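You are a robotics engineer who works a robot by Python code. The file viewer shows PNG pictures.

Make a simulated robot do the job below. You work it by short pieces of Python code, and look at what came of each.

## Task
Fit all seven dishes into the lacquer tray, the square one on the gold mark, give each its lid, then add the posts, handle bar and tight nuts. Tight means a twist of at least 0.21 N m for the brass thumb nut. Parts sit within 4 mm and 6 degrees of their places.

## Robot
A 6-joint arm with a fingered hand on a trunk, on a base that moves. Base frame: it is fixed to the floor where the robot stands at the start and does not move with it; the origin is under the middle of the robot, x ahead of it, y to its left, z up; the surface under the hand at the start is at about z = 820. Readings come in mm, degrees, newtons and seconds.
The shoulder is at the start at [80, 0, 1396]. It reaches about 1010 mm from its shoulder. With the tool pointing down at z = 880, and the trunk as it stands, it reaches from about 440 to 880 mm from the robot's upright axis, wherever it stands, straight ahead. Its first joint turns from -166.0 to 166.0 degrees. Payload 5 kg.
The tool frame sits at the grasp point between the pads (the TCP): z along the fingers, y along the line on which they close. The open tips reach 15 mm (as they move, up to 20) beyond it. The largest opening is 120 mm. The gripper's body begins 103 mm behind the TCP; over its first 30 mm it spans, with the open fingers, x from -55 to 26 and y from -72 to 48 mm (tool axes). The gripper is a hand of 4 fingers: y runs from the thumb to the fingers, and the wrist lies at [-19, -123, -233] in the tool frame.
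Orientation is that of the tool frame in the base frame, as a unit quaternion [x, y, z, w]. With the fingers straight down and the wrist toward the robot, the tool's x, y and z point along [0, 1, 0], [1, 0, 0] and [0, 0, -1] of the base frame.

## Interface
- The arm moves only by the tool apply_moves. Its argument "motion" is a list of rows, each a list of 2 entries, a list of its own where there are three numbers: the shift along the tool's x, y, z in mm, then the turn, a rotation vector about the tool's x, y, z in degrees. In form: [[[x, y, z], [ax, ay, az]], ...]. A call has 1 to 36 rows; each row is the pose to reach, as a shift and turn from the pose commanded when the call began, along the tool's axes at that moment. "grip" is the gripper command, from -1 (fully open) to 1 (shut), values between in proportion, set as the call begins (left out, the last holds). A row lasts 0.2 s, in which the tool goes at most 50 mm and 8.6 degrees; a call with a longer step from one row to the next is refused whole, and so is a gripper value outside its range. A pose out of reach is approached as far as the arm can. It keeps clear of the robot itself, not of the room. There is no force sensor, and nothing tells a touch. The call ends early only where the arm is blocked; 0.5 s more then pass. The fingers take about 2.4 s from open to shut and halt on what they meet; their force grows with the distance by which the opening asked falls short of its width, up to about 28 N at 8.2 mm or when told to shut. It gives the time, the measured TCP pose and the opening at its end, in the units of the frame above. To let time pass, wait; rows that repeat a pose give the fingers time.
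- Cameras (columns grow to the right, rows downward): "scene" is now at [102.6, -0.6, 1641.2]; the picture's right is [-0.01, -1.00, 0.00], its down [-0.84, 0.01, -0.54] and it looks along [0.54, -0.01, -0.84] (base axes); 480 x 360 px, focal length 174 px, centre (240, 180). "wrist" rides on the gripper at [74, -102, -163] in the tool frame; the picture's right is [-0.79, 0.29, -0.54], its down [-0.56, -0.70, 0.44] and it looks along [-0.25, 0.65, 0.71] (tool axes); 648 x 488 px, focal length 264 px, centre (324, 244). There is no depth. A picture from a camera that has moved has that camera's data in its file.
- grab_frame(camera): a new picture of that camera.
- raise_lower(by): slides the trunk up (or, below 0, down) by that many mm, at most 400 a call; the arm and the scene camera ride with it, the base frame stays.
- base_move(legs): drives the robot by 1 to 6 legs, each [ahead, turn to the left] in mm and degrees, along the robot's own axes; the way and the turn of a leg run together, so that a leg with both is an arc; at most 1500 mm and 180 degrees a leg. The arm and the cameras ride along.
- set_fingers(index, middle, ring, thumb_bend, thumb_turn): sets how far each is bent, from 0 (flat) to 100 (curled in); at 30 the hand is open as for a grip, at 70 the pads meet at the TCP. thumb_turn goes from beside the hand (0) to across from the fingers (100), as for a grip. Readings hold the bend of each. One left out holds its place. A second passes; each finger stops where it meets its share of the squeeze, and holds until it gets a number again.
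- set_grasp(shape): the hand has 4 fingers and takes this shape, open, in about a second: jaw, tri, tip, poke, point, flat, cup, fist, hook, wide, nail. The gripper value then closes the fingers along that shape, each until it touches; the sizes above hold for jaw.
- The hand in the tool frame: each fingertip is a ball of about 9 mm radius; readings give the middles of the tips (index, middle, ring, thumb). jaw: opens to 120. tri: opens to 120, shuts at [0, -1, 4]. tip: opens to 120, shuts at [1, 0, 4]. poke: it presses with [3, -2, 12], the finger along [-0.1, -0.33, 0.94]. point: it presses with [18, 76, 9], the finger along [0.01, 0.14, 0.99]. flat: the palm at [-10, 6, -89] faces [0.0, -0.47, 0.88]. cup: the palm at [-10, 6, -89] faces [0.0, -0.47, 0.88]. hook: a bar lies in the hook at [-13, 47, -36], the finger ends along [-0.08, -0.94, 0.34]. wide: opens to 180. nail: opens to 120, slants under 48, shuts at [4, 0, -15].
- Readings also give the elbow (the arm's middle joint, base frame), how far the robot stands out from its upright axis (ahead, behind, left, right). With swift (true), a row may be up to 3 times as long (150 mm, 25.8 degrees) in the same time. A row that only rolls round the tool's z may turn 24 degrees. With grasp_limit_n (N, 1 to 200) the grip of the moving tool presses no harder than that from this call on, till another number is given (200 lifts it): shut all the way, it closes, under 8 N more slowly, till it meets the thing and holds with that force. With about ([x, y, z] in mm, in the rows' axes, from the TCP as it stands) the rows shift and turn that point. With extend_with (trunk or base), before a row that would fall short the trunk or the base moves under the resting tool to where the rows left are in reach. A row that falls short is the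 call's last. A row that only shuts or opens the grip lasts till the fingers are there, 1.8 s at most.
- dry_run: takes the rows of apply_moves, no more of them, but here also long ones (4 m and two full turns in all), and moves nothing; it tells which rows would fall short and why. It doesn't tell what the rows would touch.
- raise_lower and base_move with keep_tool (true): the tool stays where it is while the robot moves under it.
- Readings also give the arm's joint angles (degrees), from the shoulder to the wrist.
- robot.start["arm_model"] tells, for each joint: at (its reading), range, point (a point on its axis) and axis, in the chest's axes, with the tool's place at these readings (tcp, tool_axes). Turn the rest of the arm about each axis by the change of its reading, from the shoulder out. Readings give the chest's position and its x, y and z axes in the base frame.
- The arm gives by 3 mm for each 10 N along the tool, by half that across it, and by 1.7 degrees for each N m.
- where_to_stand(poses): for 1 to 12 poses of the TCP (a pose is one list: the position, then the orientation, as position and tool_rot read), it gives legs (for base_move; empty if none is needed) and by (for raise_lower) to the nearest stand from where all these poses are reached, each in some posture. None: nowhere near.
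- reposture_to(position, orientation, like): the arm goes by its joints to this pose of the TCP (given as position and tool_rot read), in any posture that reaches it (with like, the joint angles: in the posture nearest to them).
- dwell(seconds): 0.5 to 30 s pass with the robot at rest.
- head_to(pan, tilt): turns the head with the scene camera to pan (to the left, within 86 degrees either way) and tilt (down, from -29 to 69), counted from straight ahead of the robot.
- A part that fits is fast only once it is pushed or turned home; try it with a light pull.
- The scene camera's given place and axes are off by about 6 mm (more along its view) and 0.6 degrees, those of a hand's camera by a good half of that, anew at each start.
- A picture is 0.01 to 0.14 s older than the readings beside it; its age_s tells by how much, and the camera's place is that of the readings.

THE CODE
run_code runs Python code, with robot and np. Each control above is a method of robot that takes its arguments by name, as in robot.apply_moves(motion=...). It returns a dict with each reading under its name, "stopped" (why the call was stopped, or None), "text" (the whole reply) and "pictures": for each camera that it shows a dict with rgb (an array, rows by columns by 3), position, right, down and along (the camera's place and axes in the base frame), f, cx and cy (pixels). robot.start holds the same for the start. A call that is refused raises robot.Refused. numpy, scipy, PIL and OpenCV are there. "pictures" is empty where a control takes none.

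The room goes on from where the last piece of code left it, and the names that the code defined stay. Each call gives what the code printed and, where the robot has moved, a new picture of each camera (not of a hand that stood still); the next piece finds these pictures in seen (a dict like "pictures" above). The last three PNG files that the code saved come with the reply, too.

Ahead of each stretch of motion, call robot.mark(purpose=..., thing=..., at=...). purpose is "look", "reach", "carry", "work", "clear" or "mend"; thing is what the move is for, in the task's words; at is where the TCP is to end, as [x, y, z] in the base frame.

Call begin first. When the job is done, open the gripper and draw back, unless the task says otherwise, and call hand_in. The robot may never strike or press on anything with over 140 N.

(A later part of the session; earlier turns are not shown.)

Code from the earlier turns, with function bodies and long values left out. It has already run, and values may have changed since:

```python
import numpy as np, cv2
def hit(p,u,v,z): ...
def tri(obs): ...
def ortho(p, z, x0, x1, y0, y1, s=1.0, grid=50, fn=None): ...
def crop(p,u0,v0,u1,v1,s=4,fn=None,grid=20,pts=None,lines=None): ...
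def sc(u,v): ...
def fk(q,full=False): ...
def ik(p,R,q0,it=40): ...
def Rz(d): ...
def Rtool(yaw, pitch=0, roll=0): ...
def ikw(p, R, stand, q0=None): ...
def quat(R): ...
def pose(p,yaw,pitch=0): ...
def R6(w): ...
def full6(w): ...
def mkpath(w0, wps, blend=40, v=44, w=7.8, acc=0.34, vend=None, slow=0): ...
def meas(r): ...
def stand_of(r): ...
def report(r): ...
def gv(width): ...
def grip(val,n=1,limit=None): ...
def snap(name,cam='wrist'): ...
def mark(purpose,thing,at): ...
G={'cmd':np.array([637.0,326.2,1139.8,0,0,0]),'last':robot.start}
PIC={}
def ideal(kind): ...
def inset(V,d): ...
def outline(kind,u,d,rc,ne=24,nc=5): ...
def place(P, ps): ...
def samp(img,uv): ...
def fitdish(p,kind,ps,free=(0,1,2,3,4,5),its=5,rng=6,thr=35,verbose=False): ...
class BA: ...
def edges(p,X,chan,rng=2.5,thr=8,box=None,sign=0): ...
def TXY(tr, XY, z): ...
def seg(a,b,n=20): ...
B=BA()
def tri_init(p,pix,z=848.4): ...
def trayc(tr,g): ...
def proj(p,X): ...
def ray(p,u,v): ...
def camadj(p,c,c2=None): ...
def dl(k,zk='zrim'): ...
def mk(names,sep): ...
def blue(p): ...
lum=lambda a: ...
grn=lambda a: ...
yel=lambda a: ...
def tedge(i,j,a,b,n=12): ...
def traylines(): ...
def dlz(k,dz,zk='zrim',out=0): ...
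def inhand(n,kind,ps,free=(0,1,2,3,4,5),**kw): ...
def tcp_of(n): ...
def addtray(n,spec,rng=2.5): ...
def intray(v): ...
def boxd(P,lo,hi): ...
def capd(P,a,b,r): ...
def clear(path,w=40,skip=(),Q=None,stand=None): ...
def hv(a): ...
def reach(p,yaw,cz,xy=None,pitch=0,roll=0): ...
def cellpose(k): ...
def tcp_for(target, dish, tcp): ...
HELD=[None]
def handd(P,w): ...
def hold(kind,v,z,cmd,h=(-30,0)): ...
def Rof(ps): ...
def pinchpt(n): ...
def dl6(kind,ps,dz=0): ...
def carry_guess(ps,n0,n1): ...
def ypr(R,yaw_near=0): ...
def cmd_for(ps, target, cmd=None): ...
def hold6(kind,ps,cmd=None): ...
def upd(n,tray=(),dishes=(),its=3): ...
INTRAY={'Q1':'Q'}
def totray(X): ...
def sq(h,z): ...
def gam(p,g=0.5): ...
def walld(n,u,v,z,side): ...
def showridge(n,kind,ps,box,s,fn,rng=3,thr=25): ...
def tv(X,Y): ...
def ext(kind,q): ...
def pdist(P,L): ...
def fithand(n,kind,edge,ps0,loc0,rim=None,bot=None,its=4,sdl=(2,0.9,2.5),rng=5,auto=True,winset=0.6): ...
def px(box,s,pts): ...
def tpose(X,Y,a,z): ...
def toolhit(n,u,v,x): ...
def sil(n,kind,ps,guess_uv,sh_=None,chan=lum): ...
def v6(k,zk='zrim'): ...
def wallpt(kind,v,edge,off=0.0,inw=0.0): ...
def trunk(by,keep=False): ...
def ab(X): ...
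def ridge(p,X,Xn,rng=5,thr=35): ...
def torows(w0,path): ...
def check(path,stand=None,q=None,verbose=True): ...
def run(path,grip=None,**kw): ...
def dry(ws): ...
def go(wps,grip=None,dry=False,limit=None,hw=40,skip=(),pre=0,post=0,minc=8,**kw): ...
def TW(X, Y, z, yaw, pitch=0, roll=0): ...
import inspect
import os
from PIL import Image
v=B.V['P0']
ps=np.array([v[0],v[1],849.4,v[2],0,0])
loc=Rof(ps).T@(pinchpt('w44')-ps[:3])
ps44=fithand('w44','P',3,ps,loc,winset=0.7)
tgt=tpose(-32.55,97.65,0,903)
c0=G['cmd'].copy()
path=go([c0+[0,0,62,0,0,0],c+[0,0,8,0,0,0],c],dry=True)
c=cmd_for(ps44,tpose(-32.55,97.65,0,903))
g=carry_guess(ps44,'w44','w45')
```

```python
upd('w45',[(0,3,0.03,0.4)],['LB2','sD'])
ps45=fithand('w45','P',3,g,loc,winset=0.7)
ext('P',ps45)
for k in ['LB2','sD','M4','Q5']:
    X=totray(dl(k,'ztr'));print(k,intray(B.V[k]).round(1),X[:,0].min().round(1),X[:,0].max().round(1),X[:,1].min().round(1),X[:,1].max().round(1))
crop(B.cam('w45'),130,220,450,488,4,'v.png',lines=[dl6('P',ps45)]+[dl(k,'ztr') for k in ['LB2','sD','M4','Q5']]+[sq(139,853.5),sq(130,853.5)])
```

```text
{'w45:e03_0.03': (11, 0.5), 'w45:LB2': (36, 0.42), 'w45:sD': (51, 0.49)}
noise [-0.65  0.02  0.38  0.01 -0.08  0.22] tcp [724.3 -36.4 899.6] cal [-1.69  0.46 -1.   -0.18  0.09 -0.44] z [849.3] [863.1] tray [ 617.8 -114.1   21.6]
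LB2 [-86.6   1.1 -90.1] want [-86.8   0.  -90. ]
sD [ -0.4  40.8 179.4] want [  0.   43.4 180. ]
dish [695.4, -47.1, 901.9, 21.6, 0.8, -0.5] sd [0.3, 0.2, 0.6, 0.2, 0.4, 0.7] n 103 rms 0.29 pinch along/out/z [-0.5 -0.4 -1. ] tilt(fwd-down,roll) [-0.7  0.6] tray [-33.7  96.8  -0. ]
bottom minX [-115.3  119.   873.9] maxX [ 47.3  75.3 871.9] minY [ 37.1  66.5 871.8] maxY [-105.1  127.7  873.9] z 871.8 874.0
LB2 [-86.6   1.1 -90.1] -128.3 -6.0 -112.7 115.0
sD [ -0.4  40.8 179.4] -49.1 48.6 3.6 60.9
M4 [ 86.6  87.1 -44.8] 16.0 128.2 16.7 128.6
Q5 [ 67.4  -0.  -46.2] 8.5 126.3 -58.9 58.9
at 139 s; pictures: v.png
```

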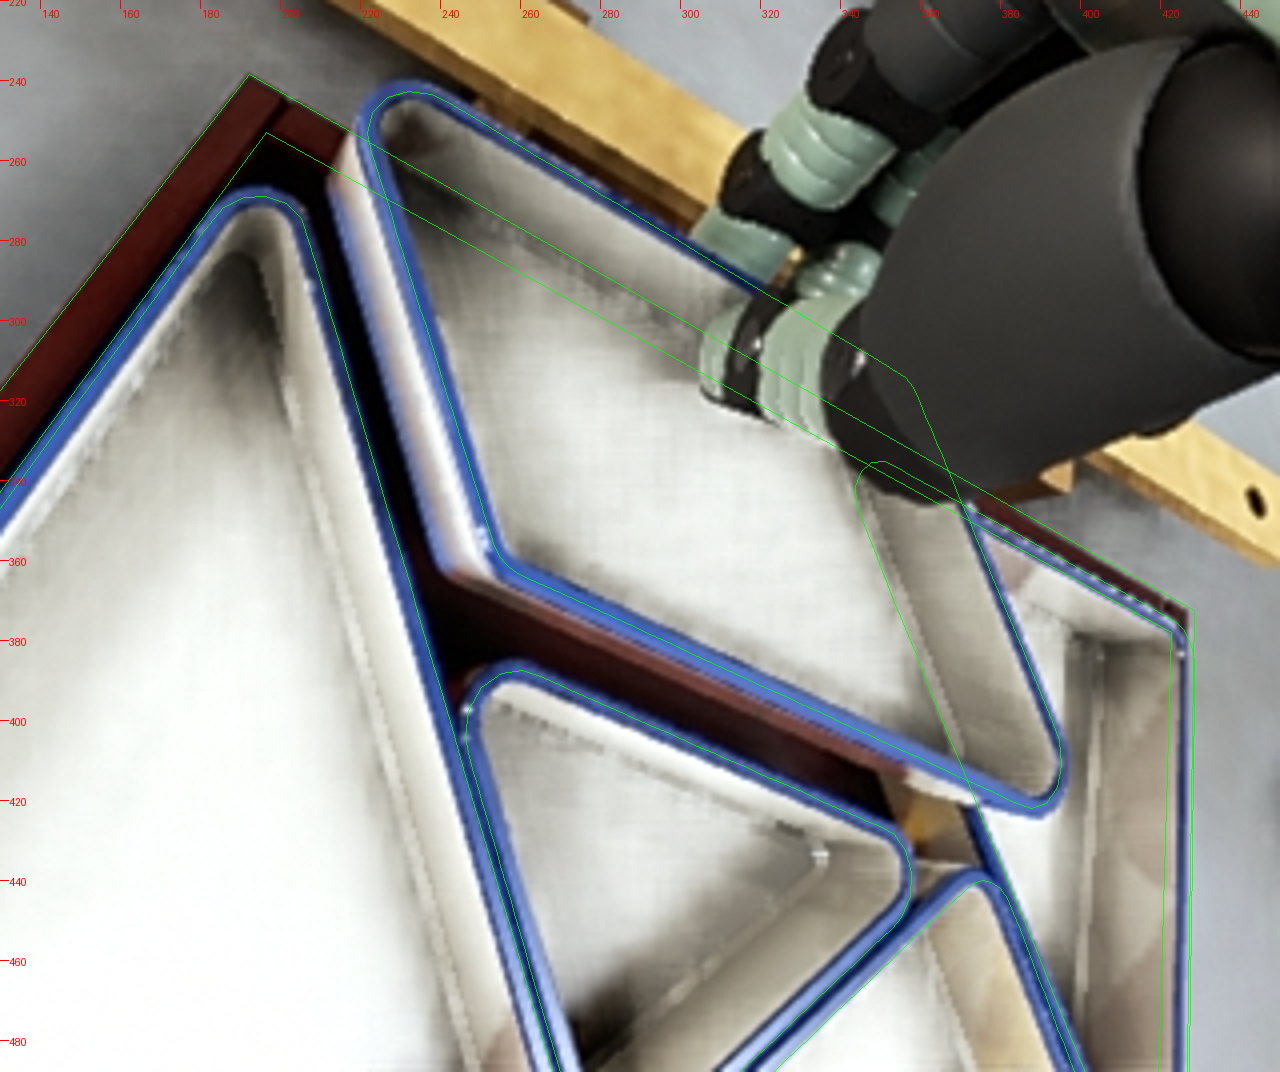

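```python
hold6('P',ps45)
cA=cmd_for(ps45,tpose(-31.2,96.3,0,897));cB=cmd_for(ps45,tpose(-31.2,96.3,0,880));cC=cmd_for(ps45,tpose(-31.2,96.5,0,871.5))
cC[4]+=2.5
print(cA,cB,cC)
path=np.array([cA,(cA+cB)/2,cB,(cB+cC)/2,cC])
print(check(path)[0],robot.dry_run(motion=torows(G['cmd'],path))['text'][:100])
run(path)
snap('w46');B.cam('w46')
g=carry_guess(ps45,'w45','w46');print(g,intray(g[[0,1,3]]))
crop(B.cam('w46'),130,200,450,488,4,'v.png',lines=[dl6('P',g)]+[dl(k,'ztr') for k in ['LB2','sD','M4','Q5']]+[sq(139,853.5),sq(130,853.5)])
```

```text
[ 7.22238810e+02 -4.17135468e+01  8.94610400e+02  1.91025388e+01
 -1.67642395e+00 -5.72806726e-01] [ 7.22238810e+02 -4.17135468e+01  8.77610400e+02  1.91025388e+01
 -1.67642395e+00 -5.72806726e-01] [ 7.22424748e+02 -4.16398786e+01  8.69110400e+02  1.91025388e+01
  8.23576052e-01 -5.72806726e-01]
rows 5 ik err 0.0 qmin [-57. -11.   0. 123.   3. -82.  -6.] qmax [-57.  -8.   0. 126.   3. -74.  -6.] maxstep 2.6
0.00010809574468357895 every row is in reach
fingertips at the last pose, as now bent (base frame): [[726.0, -27.0, 864.0],
t 140.6 pos [724.1 -40.5 870.5] err [1.7 1.1 1.4] roterr [-0.33  0.13  0.12] w 0.0 q [-57.4, -10.8, 0.0, 123.3, 3.1, -75.2, -5.8] chest [270.7, -108.3, 1415.9] stopped None
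[696.37284516 -50.72340281 871.16674964  22.22868602   0.8966616
  -2.17287505] [-29.9474901   96.35313233   0.61534041]
at 141 s; pictures: scene, wrist, v.png
```

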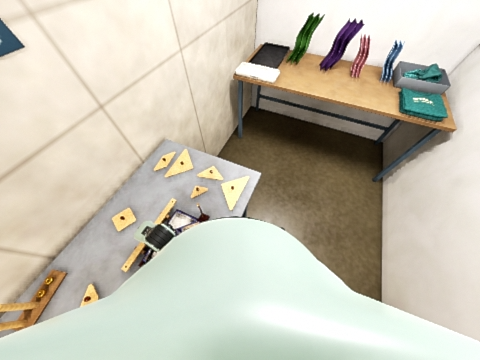

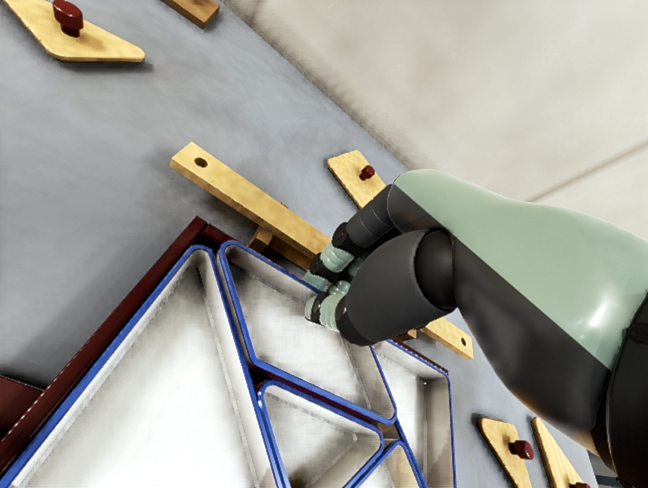

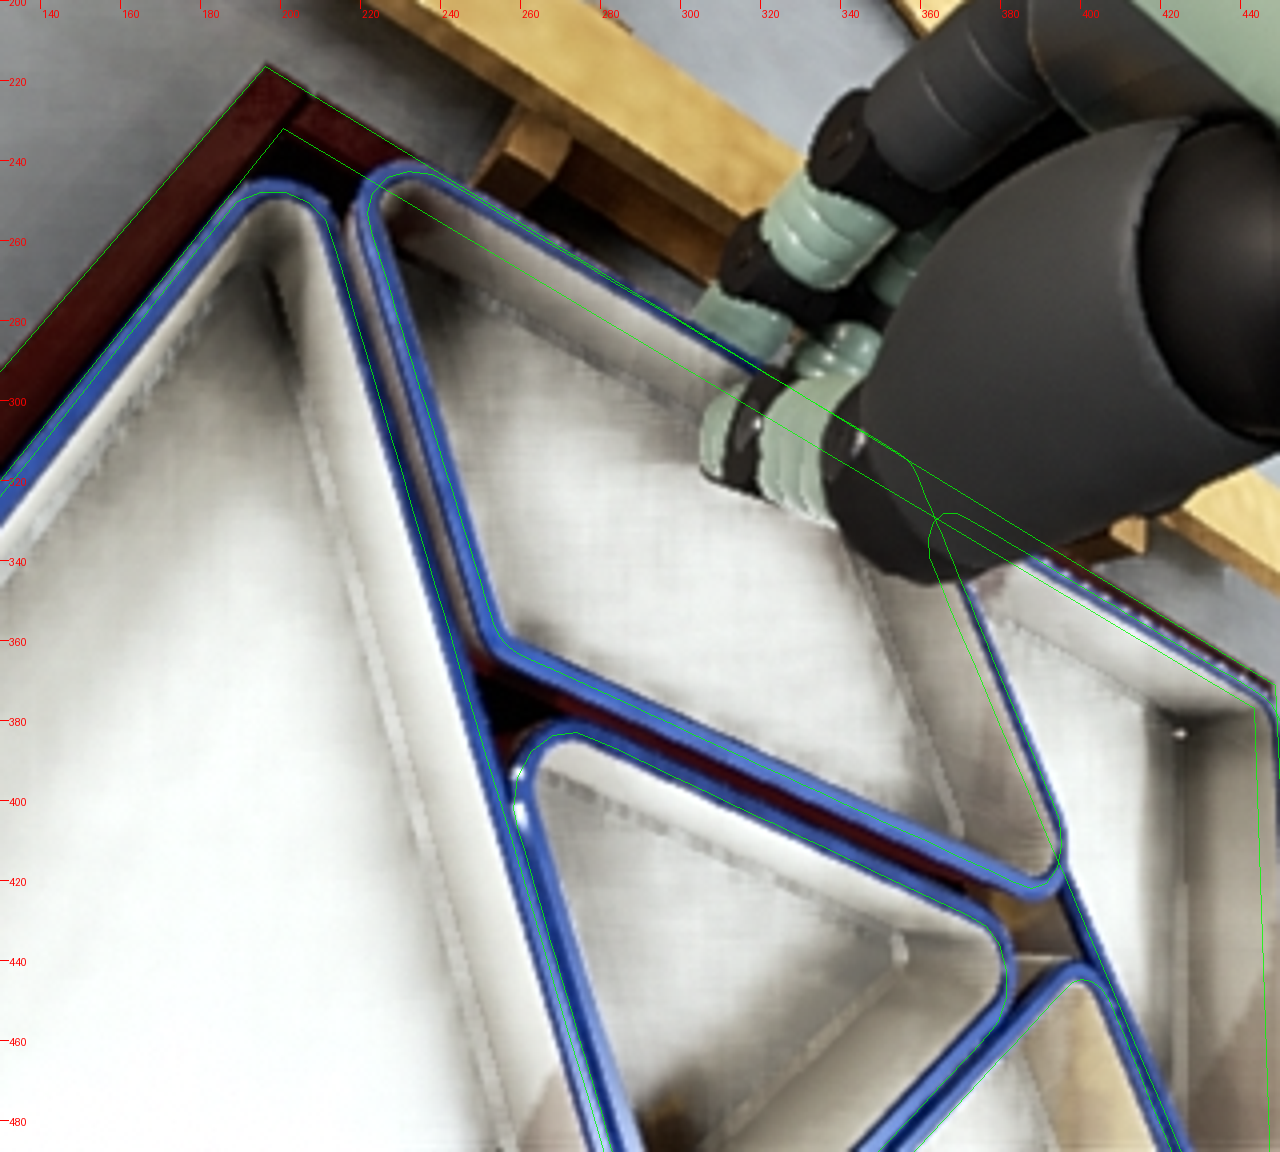

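```python
upd('w46',[(0,3,0.03,0.4)],['sD'])
ps46=fithand('w46','P',3,g,loc,winset=0.7);ext('P',ps46)
mark('clear','parallelogram dish',[724,-40,885])
grip(gv(15),n=1)
HELD[0]=None
snap('w47');B.cam('w47')
t=tpose(-31.2,96.5,0,863.2)
crop(B.cam('w47'),130,200,450,488,4,'v.png',lines=[dl6('P',np.r_[t,0,0])]+[dl(k,'ztr') for k in ['LB2','sD','M4','Q5']]+[sq(139,853.5)])
```

```text
{'w46:e03_0.03': (11, 0.62), 'w46:sD': (44, 0.6)}
noise [-0.31  0.35  0.16 -0.04 -0.04  0.08] tcp [724.8 -39.8 869.2] cal [-1.7   0.47 -0.99 -0.18  0.09 -0.44] z [849.4] [863.1] tray [ 617.8 -114.1   21.6]
sD [ -0.4  40.9 179.6] want [  0.   43.4 180. ]
dish [695.8, -50.6, 870.3, 22.1, 0.8, -3.1] sd [0.3, 0.2, 0.6, 0.2, 0.4, 0.8] n 103 rms 0.26 pinch along/out/z [-0.5 -0.4 -1.1] tilt(fwd-down,roll) [-3.2 -0.3] tray [-30.2  95.9   0.4]
bottom minX [-111.5  118.6  841.9] maxX [ 51.4  76.4 840.7] minY [-56.   66.7 839.5] maxY [ -4.1 128.2 843.2] z 839.4 843.2
t 142.0 pos [724.2 -40.5 870.5] err [1.8 1.1 1.4] roterr [-0.35  0.29  0.12] w 14.6 q [-57.4, -10.7, 0.0, 123.3, 3.0, -75.3, -5.7] chest [270.7, -108.3, 1415.9] stopped None
at 142 s; pictures: scene, wrist, v.png
```

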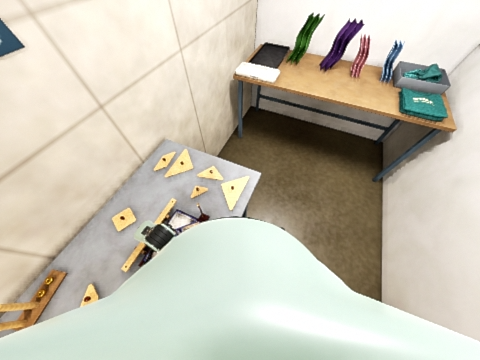

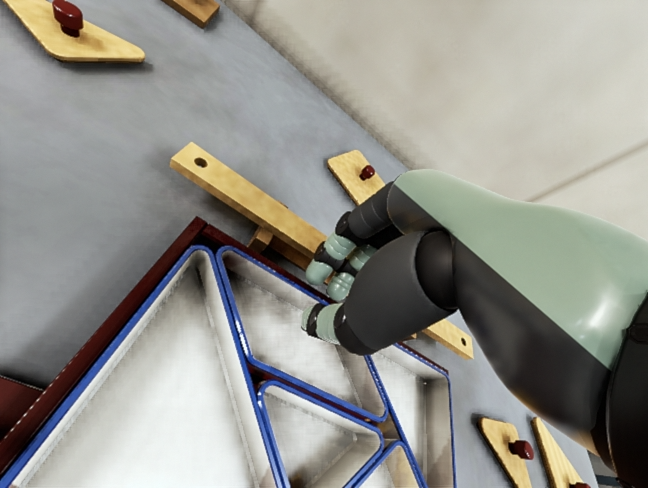

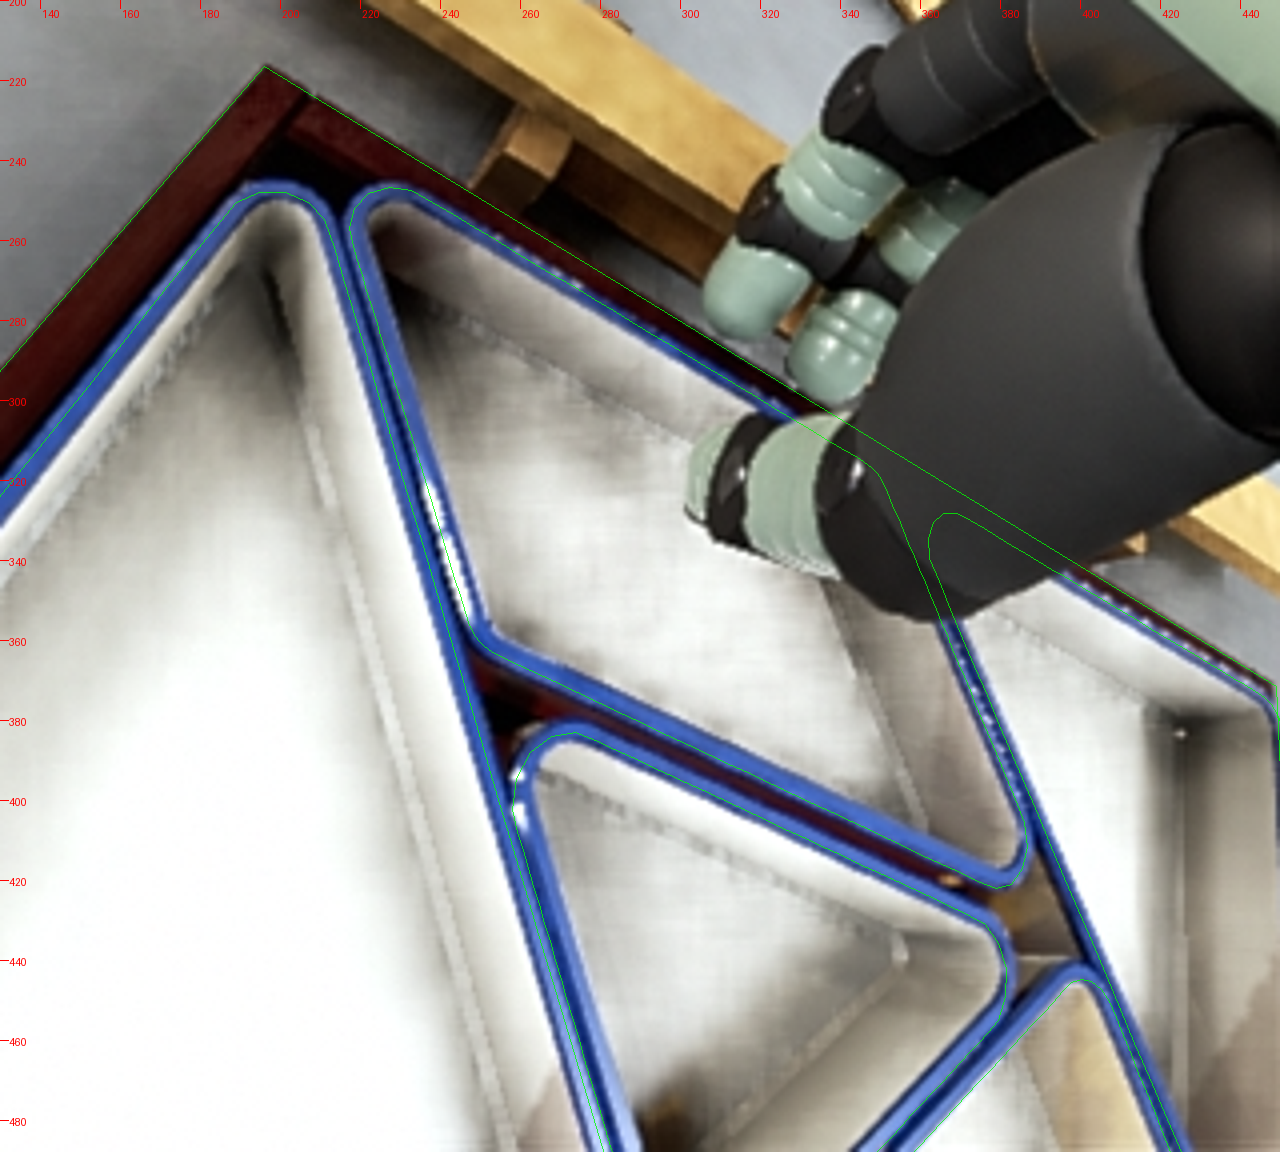

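```python
B.var('PA',tpose(-31.2,96.5,0,863.2)[[0,1,3]]) if False else None
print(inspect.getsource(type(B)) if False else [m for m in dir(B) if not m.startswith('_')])
import glob
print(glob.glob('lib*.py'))
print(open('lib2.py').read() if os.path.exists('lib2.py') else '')
```

```text
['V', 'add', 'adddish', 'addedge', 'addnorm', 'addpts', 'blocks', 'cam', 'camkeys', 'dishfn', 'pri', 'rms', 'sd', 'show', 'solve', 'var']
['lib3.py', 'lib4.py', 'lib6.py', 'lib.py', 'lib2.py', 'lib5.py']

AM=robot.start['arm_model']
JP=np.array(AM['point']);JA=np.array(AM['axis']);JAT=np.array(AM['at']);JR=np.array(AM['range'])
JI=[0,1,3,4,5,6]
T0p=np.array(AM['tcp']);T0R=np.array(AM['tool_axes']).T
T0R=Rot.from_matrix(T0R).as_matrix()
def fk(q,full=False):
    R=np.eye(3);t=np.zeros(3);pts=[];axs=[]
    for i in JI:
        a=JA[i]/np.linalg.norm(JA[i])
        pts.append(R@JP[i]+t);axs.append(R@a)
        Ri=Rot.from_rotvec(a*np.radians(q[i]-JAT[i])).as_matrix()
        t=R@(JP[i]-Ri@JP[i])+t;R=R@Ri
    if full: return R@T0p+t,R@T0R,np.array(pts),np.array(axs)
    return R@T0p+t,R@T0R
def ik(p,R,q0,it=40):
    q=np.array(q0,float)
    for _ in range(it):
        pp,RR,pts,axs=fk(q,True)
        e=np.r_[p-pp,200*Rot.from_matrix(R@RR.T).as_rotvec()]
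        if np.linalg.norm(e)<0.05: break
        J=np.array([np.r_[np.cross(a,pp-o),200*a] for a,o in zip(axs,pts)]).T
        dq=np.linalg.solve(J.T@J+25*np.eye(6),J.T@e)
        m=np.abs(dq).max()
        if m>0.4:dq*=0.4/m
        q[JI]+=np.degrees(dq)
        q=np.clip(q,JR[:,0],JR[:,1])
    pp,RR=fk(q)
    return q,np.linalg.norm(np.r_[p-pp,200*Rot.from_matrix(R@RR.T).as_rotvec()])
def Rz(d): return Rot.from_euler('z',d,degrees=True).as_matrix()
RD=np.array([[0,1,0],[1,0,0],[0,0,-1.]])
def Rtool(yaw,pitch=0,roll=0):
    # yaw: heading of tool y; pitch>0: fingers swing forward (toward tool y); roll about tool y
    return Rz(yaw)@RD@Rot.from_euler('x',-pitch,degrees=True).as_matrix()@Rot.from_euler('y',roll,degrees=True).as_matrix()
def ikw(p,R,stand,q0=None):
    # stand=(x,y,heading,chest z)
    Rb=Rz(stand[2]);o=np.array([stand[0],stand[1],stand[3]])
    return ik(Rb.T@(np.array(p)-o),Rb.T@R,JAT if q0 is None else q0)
at 142 s; pictures: none, as the robot has not moved
```

```python
snapd={n:B.cam(n) for n in PIC if n[0]=='w'}
LK={'lQ':(950,30),'ls1':(735,268),'ls2':(822,-327),'lM':(861,-452),'lLa':(699,-468),'lLb':(1025,-350),'lP':(1135,-325)}
def views(X,m=15,names=None):
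    out=[]
    for n in (names or [k for k in PIC if k[0]=='w']):
        p=B.cam(n);d=(np.array(X,float)-p['position'])@p['along']
        if d<30: continue
        uv=proj(p,np.array([X],float))[0]
        if m<uv[0]<648-m and m<uv[1]<488-m:
            r=np.array(X)-p['position']
            out.append((round(d),n,uv.round().astype(int).tolist(),round(np.degrees(np.arcsin(-r[2]/np.linalg.norm(r))))))
    return sorted(out)
for k,v in LK.items(): print(k,views([*v,845])[:9])
def sheet(items,fn='v.png',half=45,size=400,cols=3,lines=None,g=1.0):
    from PIL import ImageDraw
    ims=[]
    for it in items:
        n,X=it[:2];h=it[2] if len(it)>2 else half
        p=B.cam(n);uv=proj(p,np.array([X],float))[0];d=(np.array(X)-p['position'])@p['along'];r=int(np.ceil(h*p['f']/d))
        u0,v0=int(uv[0])-r,int(uv[1])-r;s=size/(2*r)
        rgb=p['rgb'] if g==1 else (255*(p['rgb']/255.)**g).astype(np.uint8)
        im=Image.fromarray(rgb).crop((u0,v0,u0+2*r,v0+2*r)).resize((size,size),Image.BICUBIC);dr=ImageDraw.Draw(im)
        for L in (it[3] if len(it)>3 else lines or []):
            q=(proj(p,np.array(L,float))-[u0,v0])*s
            dr.line([tuple(a) for a in q],fill=(0,255,0),width=1)
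        dr.text((3,3),f'{n} u0={u0} v0={v0} s={s:.2f}',fill=(255,0,0));ims.append(im)
    W=Image.new('RGB',(size*cols,size*((len(ims)+cols-1)//cols)))
    for i,im in enumerate(ims): W.paste(im,(size*(i%cols),size*(i//cols)))
    W.save(fn)
sheet([(v[1],[950,30,835],70) for v in views([950,30,845])[:6]]+[(v[1],[735,268,835],70) for v in views([735,268,845])[:6]],cols=4,size=380)
```

```text
lQ [(216, 'w44', [466, 462], 34), (239, 'w43', [436, 454], 38), (261, 'w15', [166, 40], 25), (264, 'w31', [479, 330], 35), (276, 'w13', [147, 77], 22), (279, 'w11', [148, 72], 36), (281, 'w14', [147, 81], 23), (281, 'w36', [474, 326], 31), (282, 'w12', [136, 96], 27)]
ls1 [(133, 'w18', [98, 259], 66), (150, 'w36', [123, 214], 65), (162, 'w17', [108, 278], 70), (175, 'w35', [125, 230], 68), (188, 'w3', [429, 459], 39), (190, 'w2', [428, 456], 39), (232, 'w1', [364, 446], 50), (237, 'w45', [80, 50], 37), (267, 'w42', [110, 39], 39)]
ls2 [(172, 'w31', [107, 40], 44), (200, 'w30', [114, 82], 49), (297, 'w46', [522, 444], 25), (297, 'w47', [521, 445], 25), (313, 'w40', [517, 377], 27), (314, 'w38', [507, 395], 24), (317, 'w41', [514, 369], 27), (321, 'w45', [498, 440], 29), (330, 'w37', [479, 403], 30)]
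lM [(342, 'w38', [566, 448], 19), (342, 'w40', [577, 428], 21), (347, 'w41', [574, 419], 21), (353, 'w37', [542, 456], 23), (386, 'w39', [517, 452], 26), (389, 'w42', [529, 444], 26), (428, 'w33', [549, 183], 20), (454, 'w7', [454, 205], 20), (459, 'w6', [451, 207], 21)]
lLa [(379, 'w7', [492, 298], 22), (384, 'w6', [488, 298], 23), (391, 'w13', [482, 363], 17), (394, 'w33', [569, 285], 21), (395, 'w15', [478, 363], 18), (395, 'w5', [479, 296], 24), (397, 'w14', [475, 363], 18), (400, 'w11', [484, 347], 27), (409, 'w12', [470, 360], 20)]
lLb [(426, 'w33', [500, 74], 20), (436, 'w40', [548, 289], 19), (441, 'w41', [544, 284], 19), (441, 'w46', [531, 332], 19), (441, 'w47', [530, 333], 19), (460, 'w38', [522, 310], 17), (461, 'w45', [516, 333], 22), (472, 'w32', [466, 97], 23), (473, 'w37', [506, 320], 21)]
lP [(421, 'w35', [612, 440], 17), (491, 'w32', [452, 43], 20), (502, 'w40', [547, 244], 17), (506, 'w41', [543, 239], 17), (518, 'w46', [521, 283], 16), (518, 'w47', [521, 283], 17), (533, 'w7', [379, 78], 16), (535, 'w45', [511, 285], 19), (537, 'w6', [378, 80], 16)]
at 142 s; pictures: v.png
```

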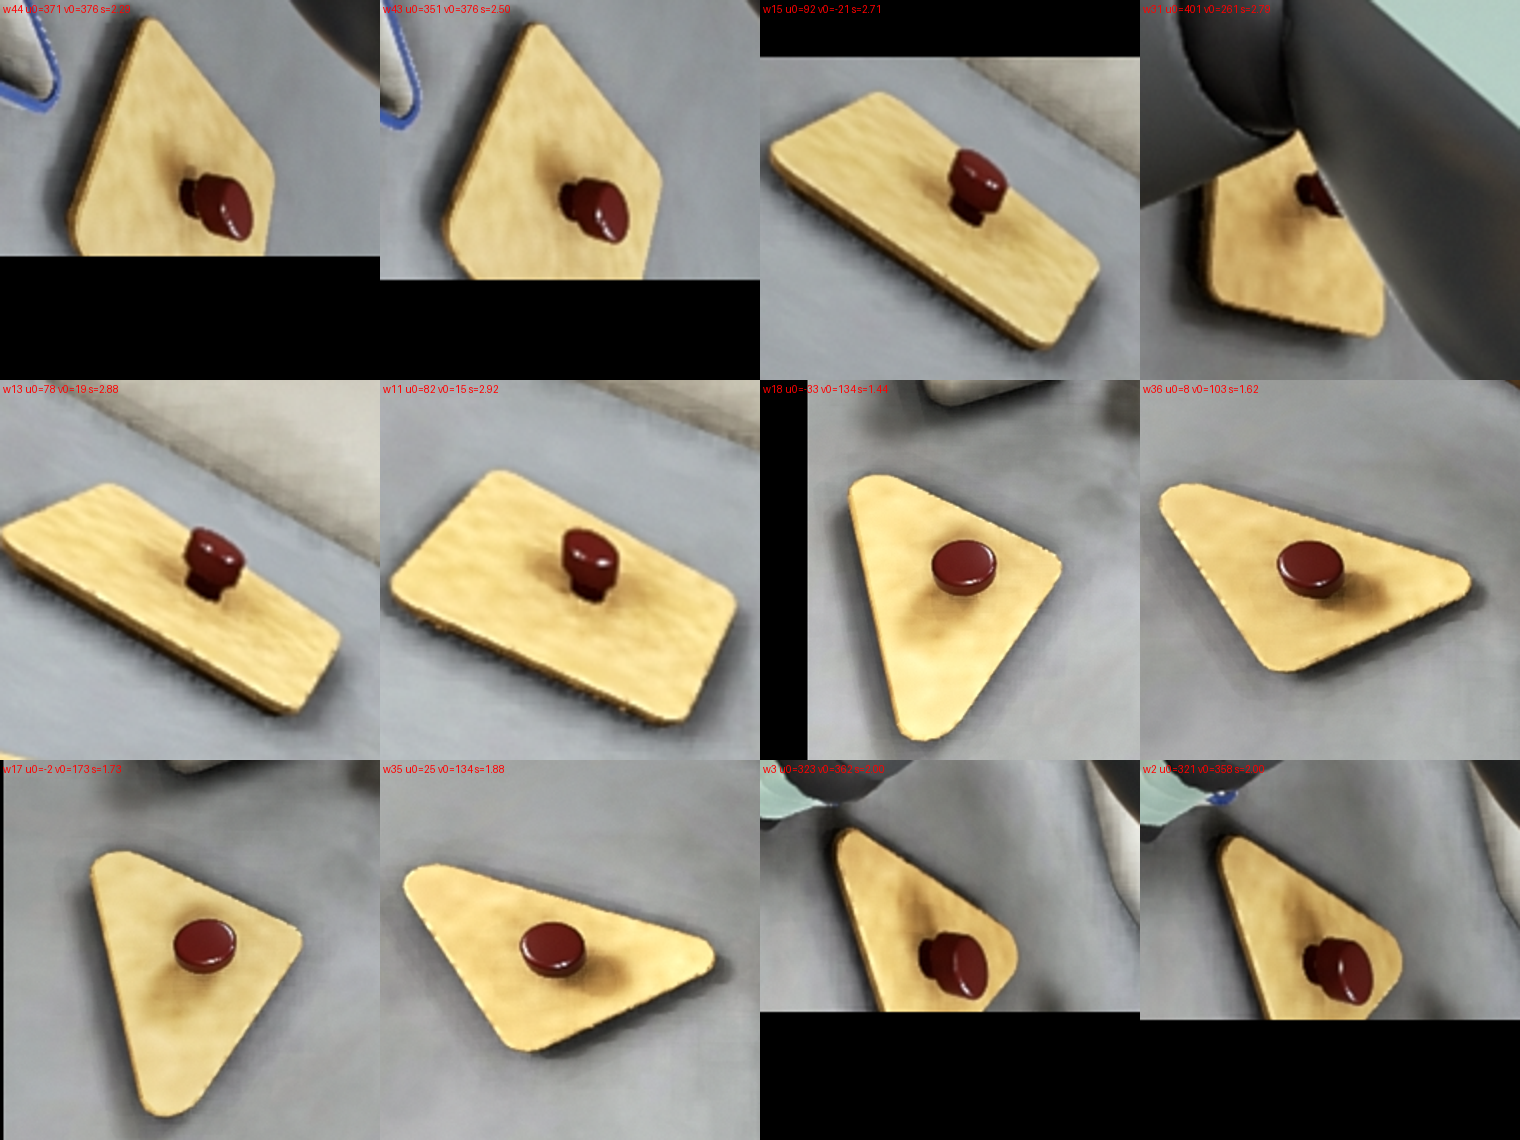

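```python
import cv2
def yel(a):
    a=a.astype(float);return 255*(a[...,0]-a[...,2])/(a.sum(-1)+30)
def wood(a):
    a=a.astype(float);return (yel(a)>25)&(a[...,1]>0.55*a[...,0])&(a[...,0]>90)
def redm(a):
    a=a.astype(float);return (a[...,0]>1.8*a[...,1])&(a[...,0]>25)
LKIND={'lQ':'Q','ls1':'s','ls2':'s','lM':'M','lLa':'L','lLb':'L','lP':'P'}
def orth(n,c,z,half=150,res=1.0):
    p=B.cam(n);g=np.arange(-half,half,res);xx,yy=np.meshgrid(g,g,indexing='ij')
    X=np.c_[(c[0]-xx).ravel(),(c[1]-yy).ravel(),np.full(xx.size,z)];uv=proj(p,X).reshape(*xx.shape,2).astype(np.float32)-0.5
    dep=((X-p['position'])@p['along']).reshape(xx.shape);uv[dep<20]=-100
    return cv2.remap(p['rgb'],uv[...,0],uv[...,1],cv2.INTER_LINEAR)
ims=[]
for k,ns in {'lQ':['w11'],'ls1':['w35'],'ls2':['w30','w37'],'lM':['w7','w37'],'lLa':['w5','w11'],'lLb':['w32','w45'],'lP':['w32','w45']}.items():
    for n in ns:
        im=orth(n,LK[k],830,150,0.8).copy();cv2.putText(im,k+' '+n,(3,14),0,0.5,(255,0,0),1);cv2.drawMarker(im,(187,187),(0,255,0),0,8);ims.append(im)
Image.fromarray(np.vstack([np.hstack(ims[i:i+4]) for i in range(0,12,4)])).save('v.png')
```

```text
at 142 s; pictures: v.png
```

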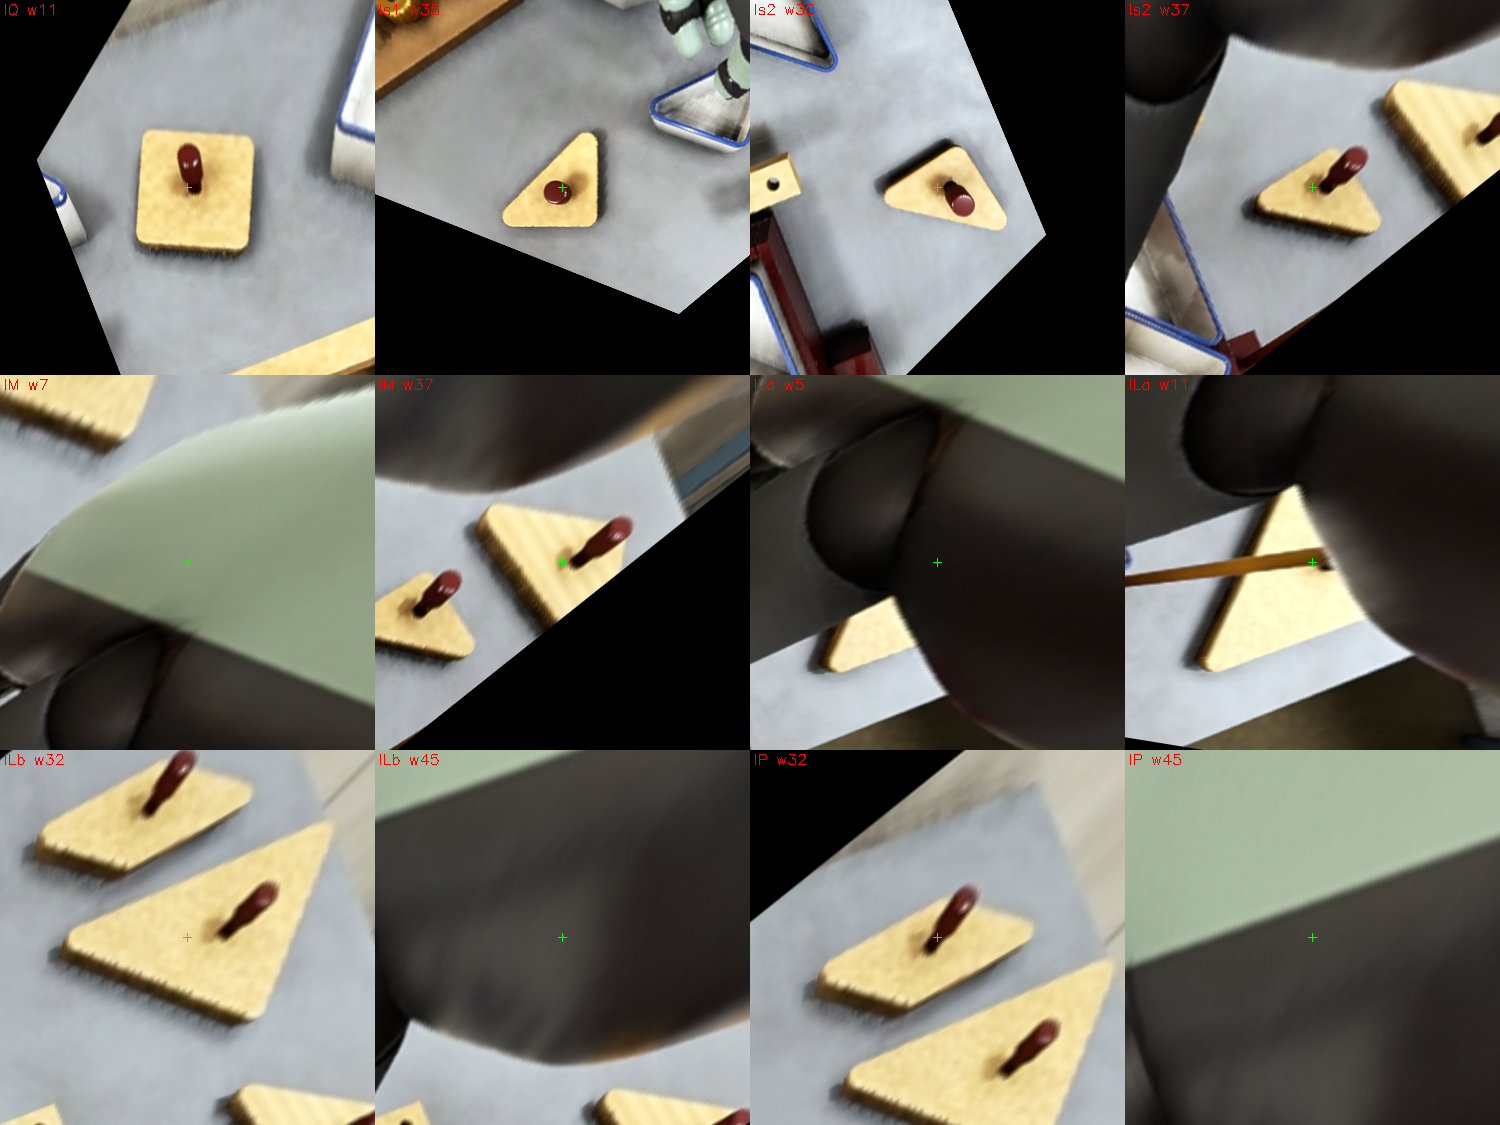

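```python
print([k for k in PIC if k[0]=='s'])
snap('s48','scene')
ims=[]
for n in ['s0','s4','s29','s48']:
    im=orth(n,(900,-380),830,360,1.0).copy();cv2.putText(im,n,(3,14),0,0.5,(255,0,0),1)
    for x in range(600,1300,100):
        for y in range(-700,0,100): cv2.drawMarker(im,(int(360+(-380-y)),int(360+900-x)),(0,255,0),0,6)
    ims.append(im)
Image.fromarray(np.vstack([np.hstack(ims[i:i+2]) for i in range(0,4,2)])).save('v.png')
```

```text
['s0', 's1', 's4', 's9', 's29']
at 142 s; pictures: v.png
```

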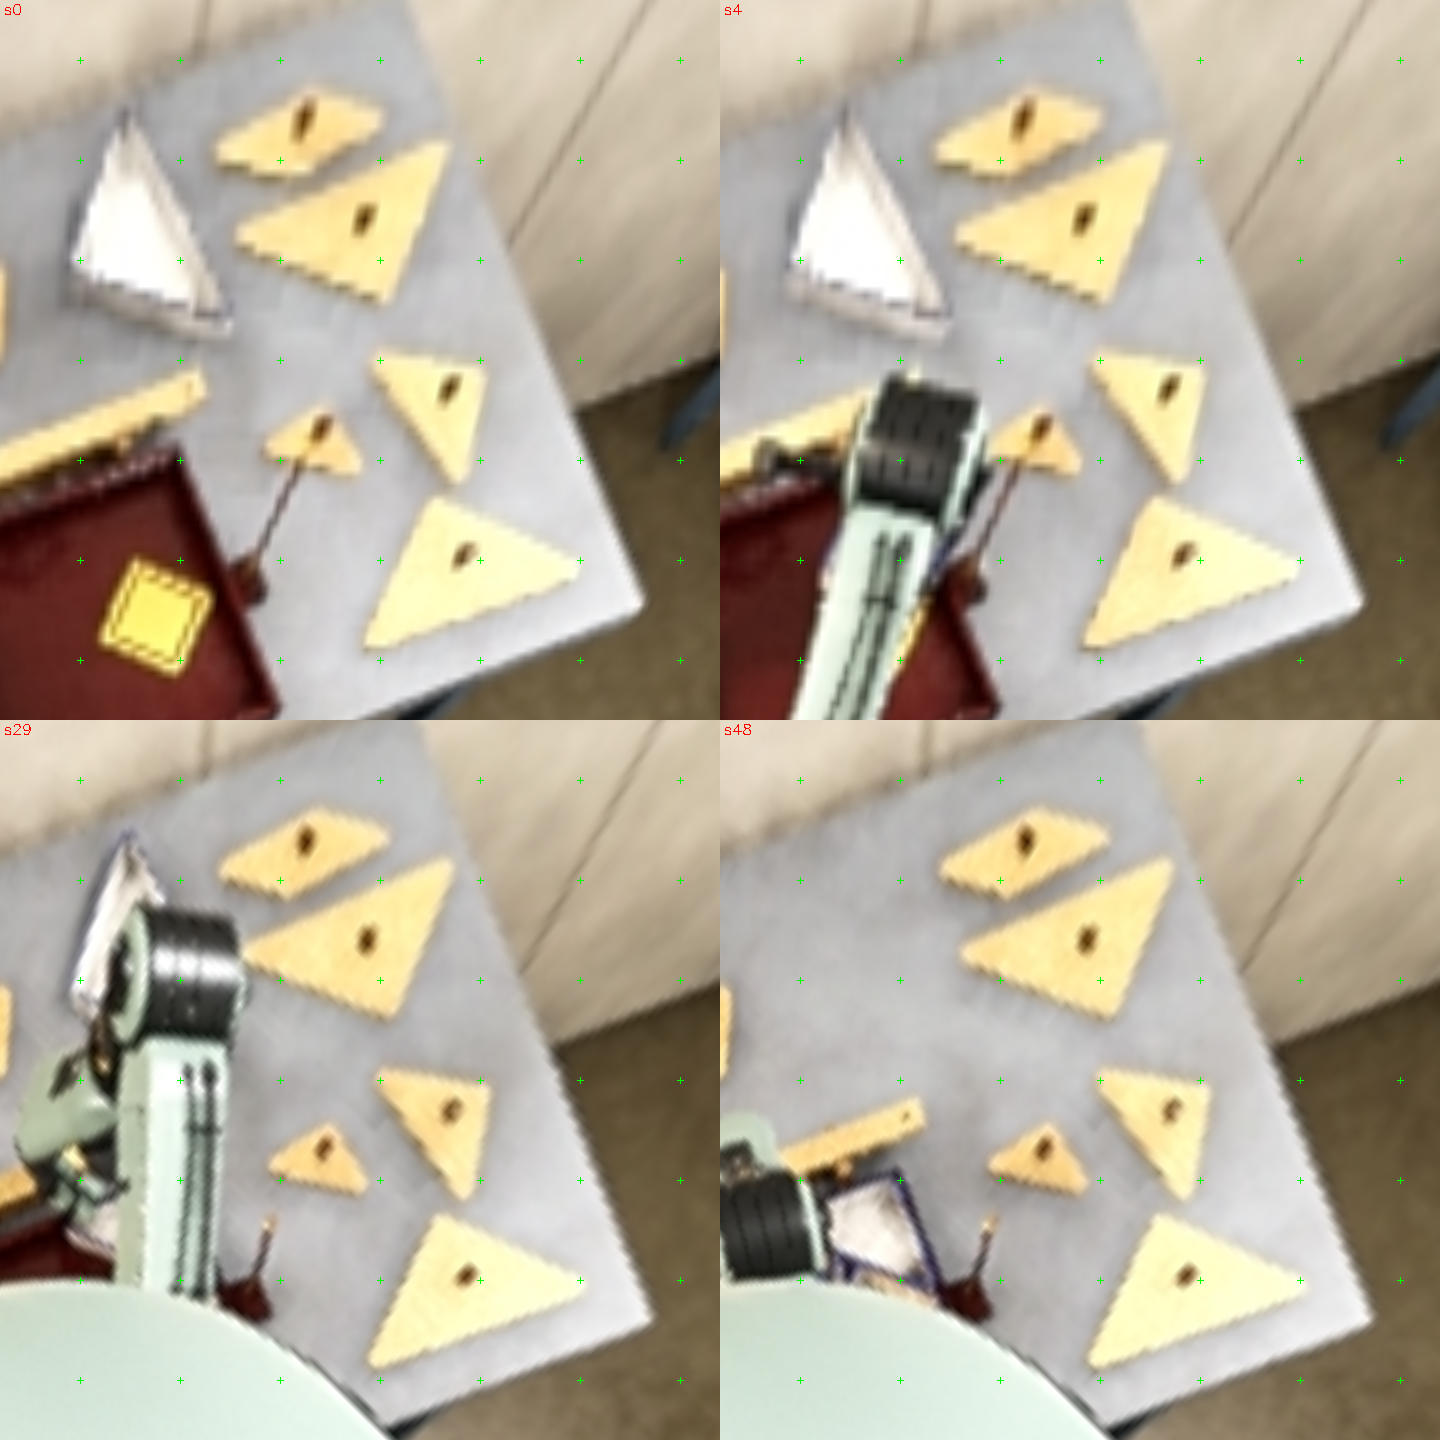

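```python
L0={'lQ':(948,24,-3),'ls1':(733,269,-135),'ls2':(821,-338,-14.7),'lM':(862,-461,-55.7),'lLa':(690,-481,21),'lLb':(1033,-378,-155.6),'lP':(1128,-321,33.4)}
for k,v in L0.items(): B.var(k,v,[20,20,10])
B.var('lsh',[1.0,9.0],[2,3]);B.var('lz',[830,5],[4,2]);B.var('kn',[9.5,10,20],[2,4,4])
def handmask(p):
    # pixels of the hand in a wrist picture (tri pinch), generous
    poly=np.array([[392,165],[440,160],[648,215],[648,488],[590,488],[590,455],[500,390],[455,320],[375,362],[295,335],[295,268],[335,215]])
    m=np.zeros((488,648),np.uint8);cv2.fillPoly(m,[poly],1);return m
HM=handmask(None)
def nothand(uv): return 1<uv[0]<646 and 1<uv[1]<486 and not HM[int(uv[1]),int(uv[0])]
def lidsil(kind,lsh,ps,th,campos):
    O,N=outline(kind,65.2,lsh[0],lsh[1]);X=place(O,ps);Nw=np.c_[N,np.zeros(len(N))]@Rof(ps).T
    near=((campos-X)*Nw).sum(1)>0
    return X-near[:,None]*th*Rof(ps)[:,2],near
def P6(v,z): return np.array([v[0],v[1],z,v[2],0,0],float)
def yedges(p,X,rng=3,thr=12,box=None,chan=None):
    # step from wood (inside, left of the outline's direction) to anything else
    I=(chan or (lambda a:a[...,0]-a[...,2]))(p['rgb'].astype(float));uv=proj(p,X);T=np.roll(X,-1,0)-np.roll(X,1,0);T[:,2]=0
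    t=proj(p,X+0.01*T)-uv;t/=np.linalg.norm(t,axis=1)[:,None];n=np.c_[-t[:,1],t[:,0]];out=[];s=np.arange(-rng-1,rng+1.01,0.25);dep=(X-p['position'])@p['along']
    for i in range(len(X)):
        if dep[i]<30 or (box is not None and not box(uv[i])): continue
        pr=np.mean([samp(I,uv[i]+s[:,None]*n[i]+k*t[i]) for k in(-1,0,1)],0)
        if np.isnan(pr).any(): continue
        g=-(pr[4:]-pr[:-4]);ss=s[2:-2];k=np.argmax(g)
        if g[k]<thr or k<2 or k>len(g)-3: continue
        a,b=max(0,k-4),min(len(g),k+5);w=np.clip(g[a:b]-0.5*g[k],0,None)
        out.append((i,uv[i]+n[i]*(w@ss[a:b]/w.sum()),n[i]))
    return tuple(np.array(z) for z in zip(*out)) if out else None
def addlid(n,k,rng=3,sd=1.0,zk='lz'):
    # top edge all round (on the near side the lit top steps to the darker flank)
    kind=LKIND[k];fn=lambda lsh,v,lz:place(outline(kind,65.2,lsh[0],lsh[1])[0],P6(v,lz[0]))
    p=B.cam(n);X=fn(B.V['lsh'],B.V[k],B.V[zk]);near=lidsil(kind,B.V['lsh'],P6(B.V[k],B.V[zk][0]),0,p['position'])[1]
    o=yedges(p,X,rng,box=nothand if n[0]=='w' else None)
    if o is None: return
    m=~near[o[0]]
    if m.sum()>4: B.addnorm(n+':'+k,n,['lsh',k,zk],fn,tuple(a[m] for a in o),sd)
    else: B.blocks.pop(n+':'+k,None)
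LV={'lQ':['w44','w43','w15','w13','w11','w45','w47','w31'],'ls1':['w18','w36','w17','w35','w2','w45','w42'],'ls2':['w31','w30','w46','w40','w38','w45','w37'],'lM':['w38','w40','w37','w39','w42','w45'],'lLa':['w7','w13','w11','w12'],'lLb':['w32','w33'],'lP':['w32','w7']}
for it in range(4):
    for k,ns in LV.items():
        for n in ns: addlid(n,k,rng=[6,4,3,2][it])
    B.solve(3,free=list(L0)+['lsh','lz'])
B.show(*L0,'lsh','lz');B.rms(':l')
def ll(k,dz=0,ps=None,ins=0):
    O=outline(LKIND.get(k,k),65.2,B.V['lsh'][0]+ins,max(1,B.V['lsh'][1]-ins))[0];O=np.r_[O,O[:1]]
    return place(np.c_[O,np.full(len(O),dz)],P6(B.V[k],B.V['lz'][0]) if ps is None else ps)
sheet([(n,[*B.V[k][:2],832],70,[ll(k),ll(k,-5)]) for k,n in [('lQ','w44'),('lQ','w13'),('lQ','w11'),('ls1','w18'),('ls1','w45'),('ls2','w31')]],size=500)
```

```text
lQ [950.07, 24.44, -3.8] +- [0.17, 0.08, 0.18]
ls1 [733.71, 270.89, -135.01] +- [0.05, 0.06, 0.08]
ls2 [817.28, -336.33, -13.3] +- [0.1, 0.11, 0.21]
lM [857.13, -458.08, -54.08] +- [0.31, 0.32, 0.5]
lLa [689.24, -481.38, 20.03] +- [0.42, 1.12, 0.22]
lLb [1036.27, -372.58, -156.57] +- [0.46, 0.52, 0.23]
lP [1127.48, -318.6, 29.29] +- [0.53, 0.98, 0.56]
lsh [0.93, 9.0] +- [0.04, 0.09]
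lz [828.94, 5.0] +- [0.09, 2.0]
{'w44:lQ': (39, 0.35), 'w43:lQ': (42, 0.73), 'w15:lQ': (54, 0.62), 'w13:lQ': (53, 0.76), 'w11:lQ': (59, 0.26), 'w45:lQ': (45, 0.52), 'w47:lQ': (45, 0.19), 'w18:ls1': (58, 0.55), 'w36:ls1': (58, 0.22), 'w17:ls1': (58, 0.25), 'w35:ls1': (57, 0.29), 'w2:ls1': (39, 1.56), 'w45:ls1': (26, 0.51), 'w42:ls1': (28, 0.4), 'w31:ls2': (25, 1.68), 'w30:ls2': (56, 0.52), 'w46:ls2': (40, 1.11), 'w40:ls2': (11, 0.17), 'w38:ls2': (37, 0.4), 'w45:ls2': (26, 0.58), 'w37:ls2': (50, 0.26), 'w38:lM': (15, 0.37), 'w40:lM': (13, 0.84), 'w37:lM': (35, 0.75), 'w39:lM': (41, 0.6), 'w42:lM': (38, 0.68), 'w45:lM': (27, 1.72), 'w13:lLa': (26, 0.81), 'w11:lLa': (13, 0.67), 'w12:lLa': (34, 0.43), 'w32:lLb': (56, 0.39), 'w33:lLb': (56, 0.38), 'w32:lP': (52, 0.4), 'w7:lP': (51, 0.54), 'w31:lQ': (5, 0.46)}
at 142 s; pictures: v.png
```

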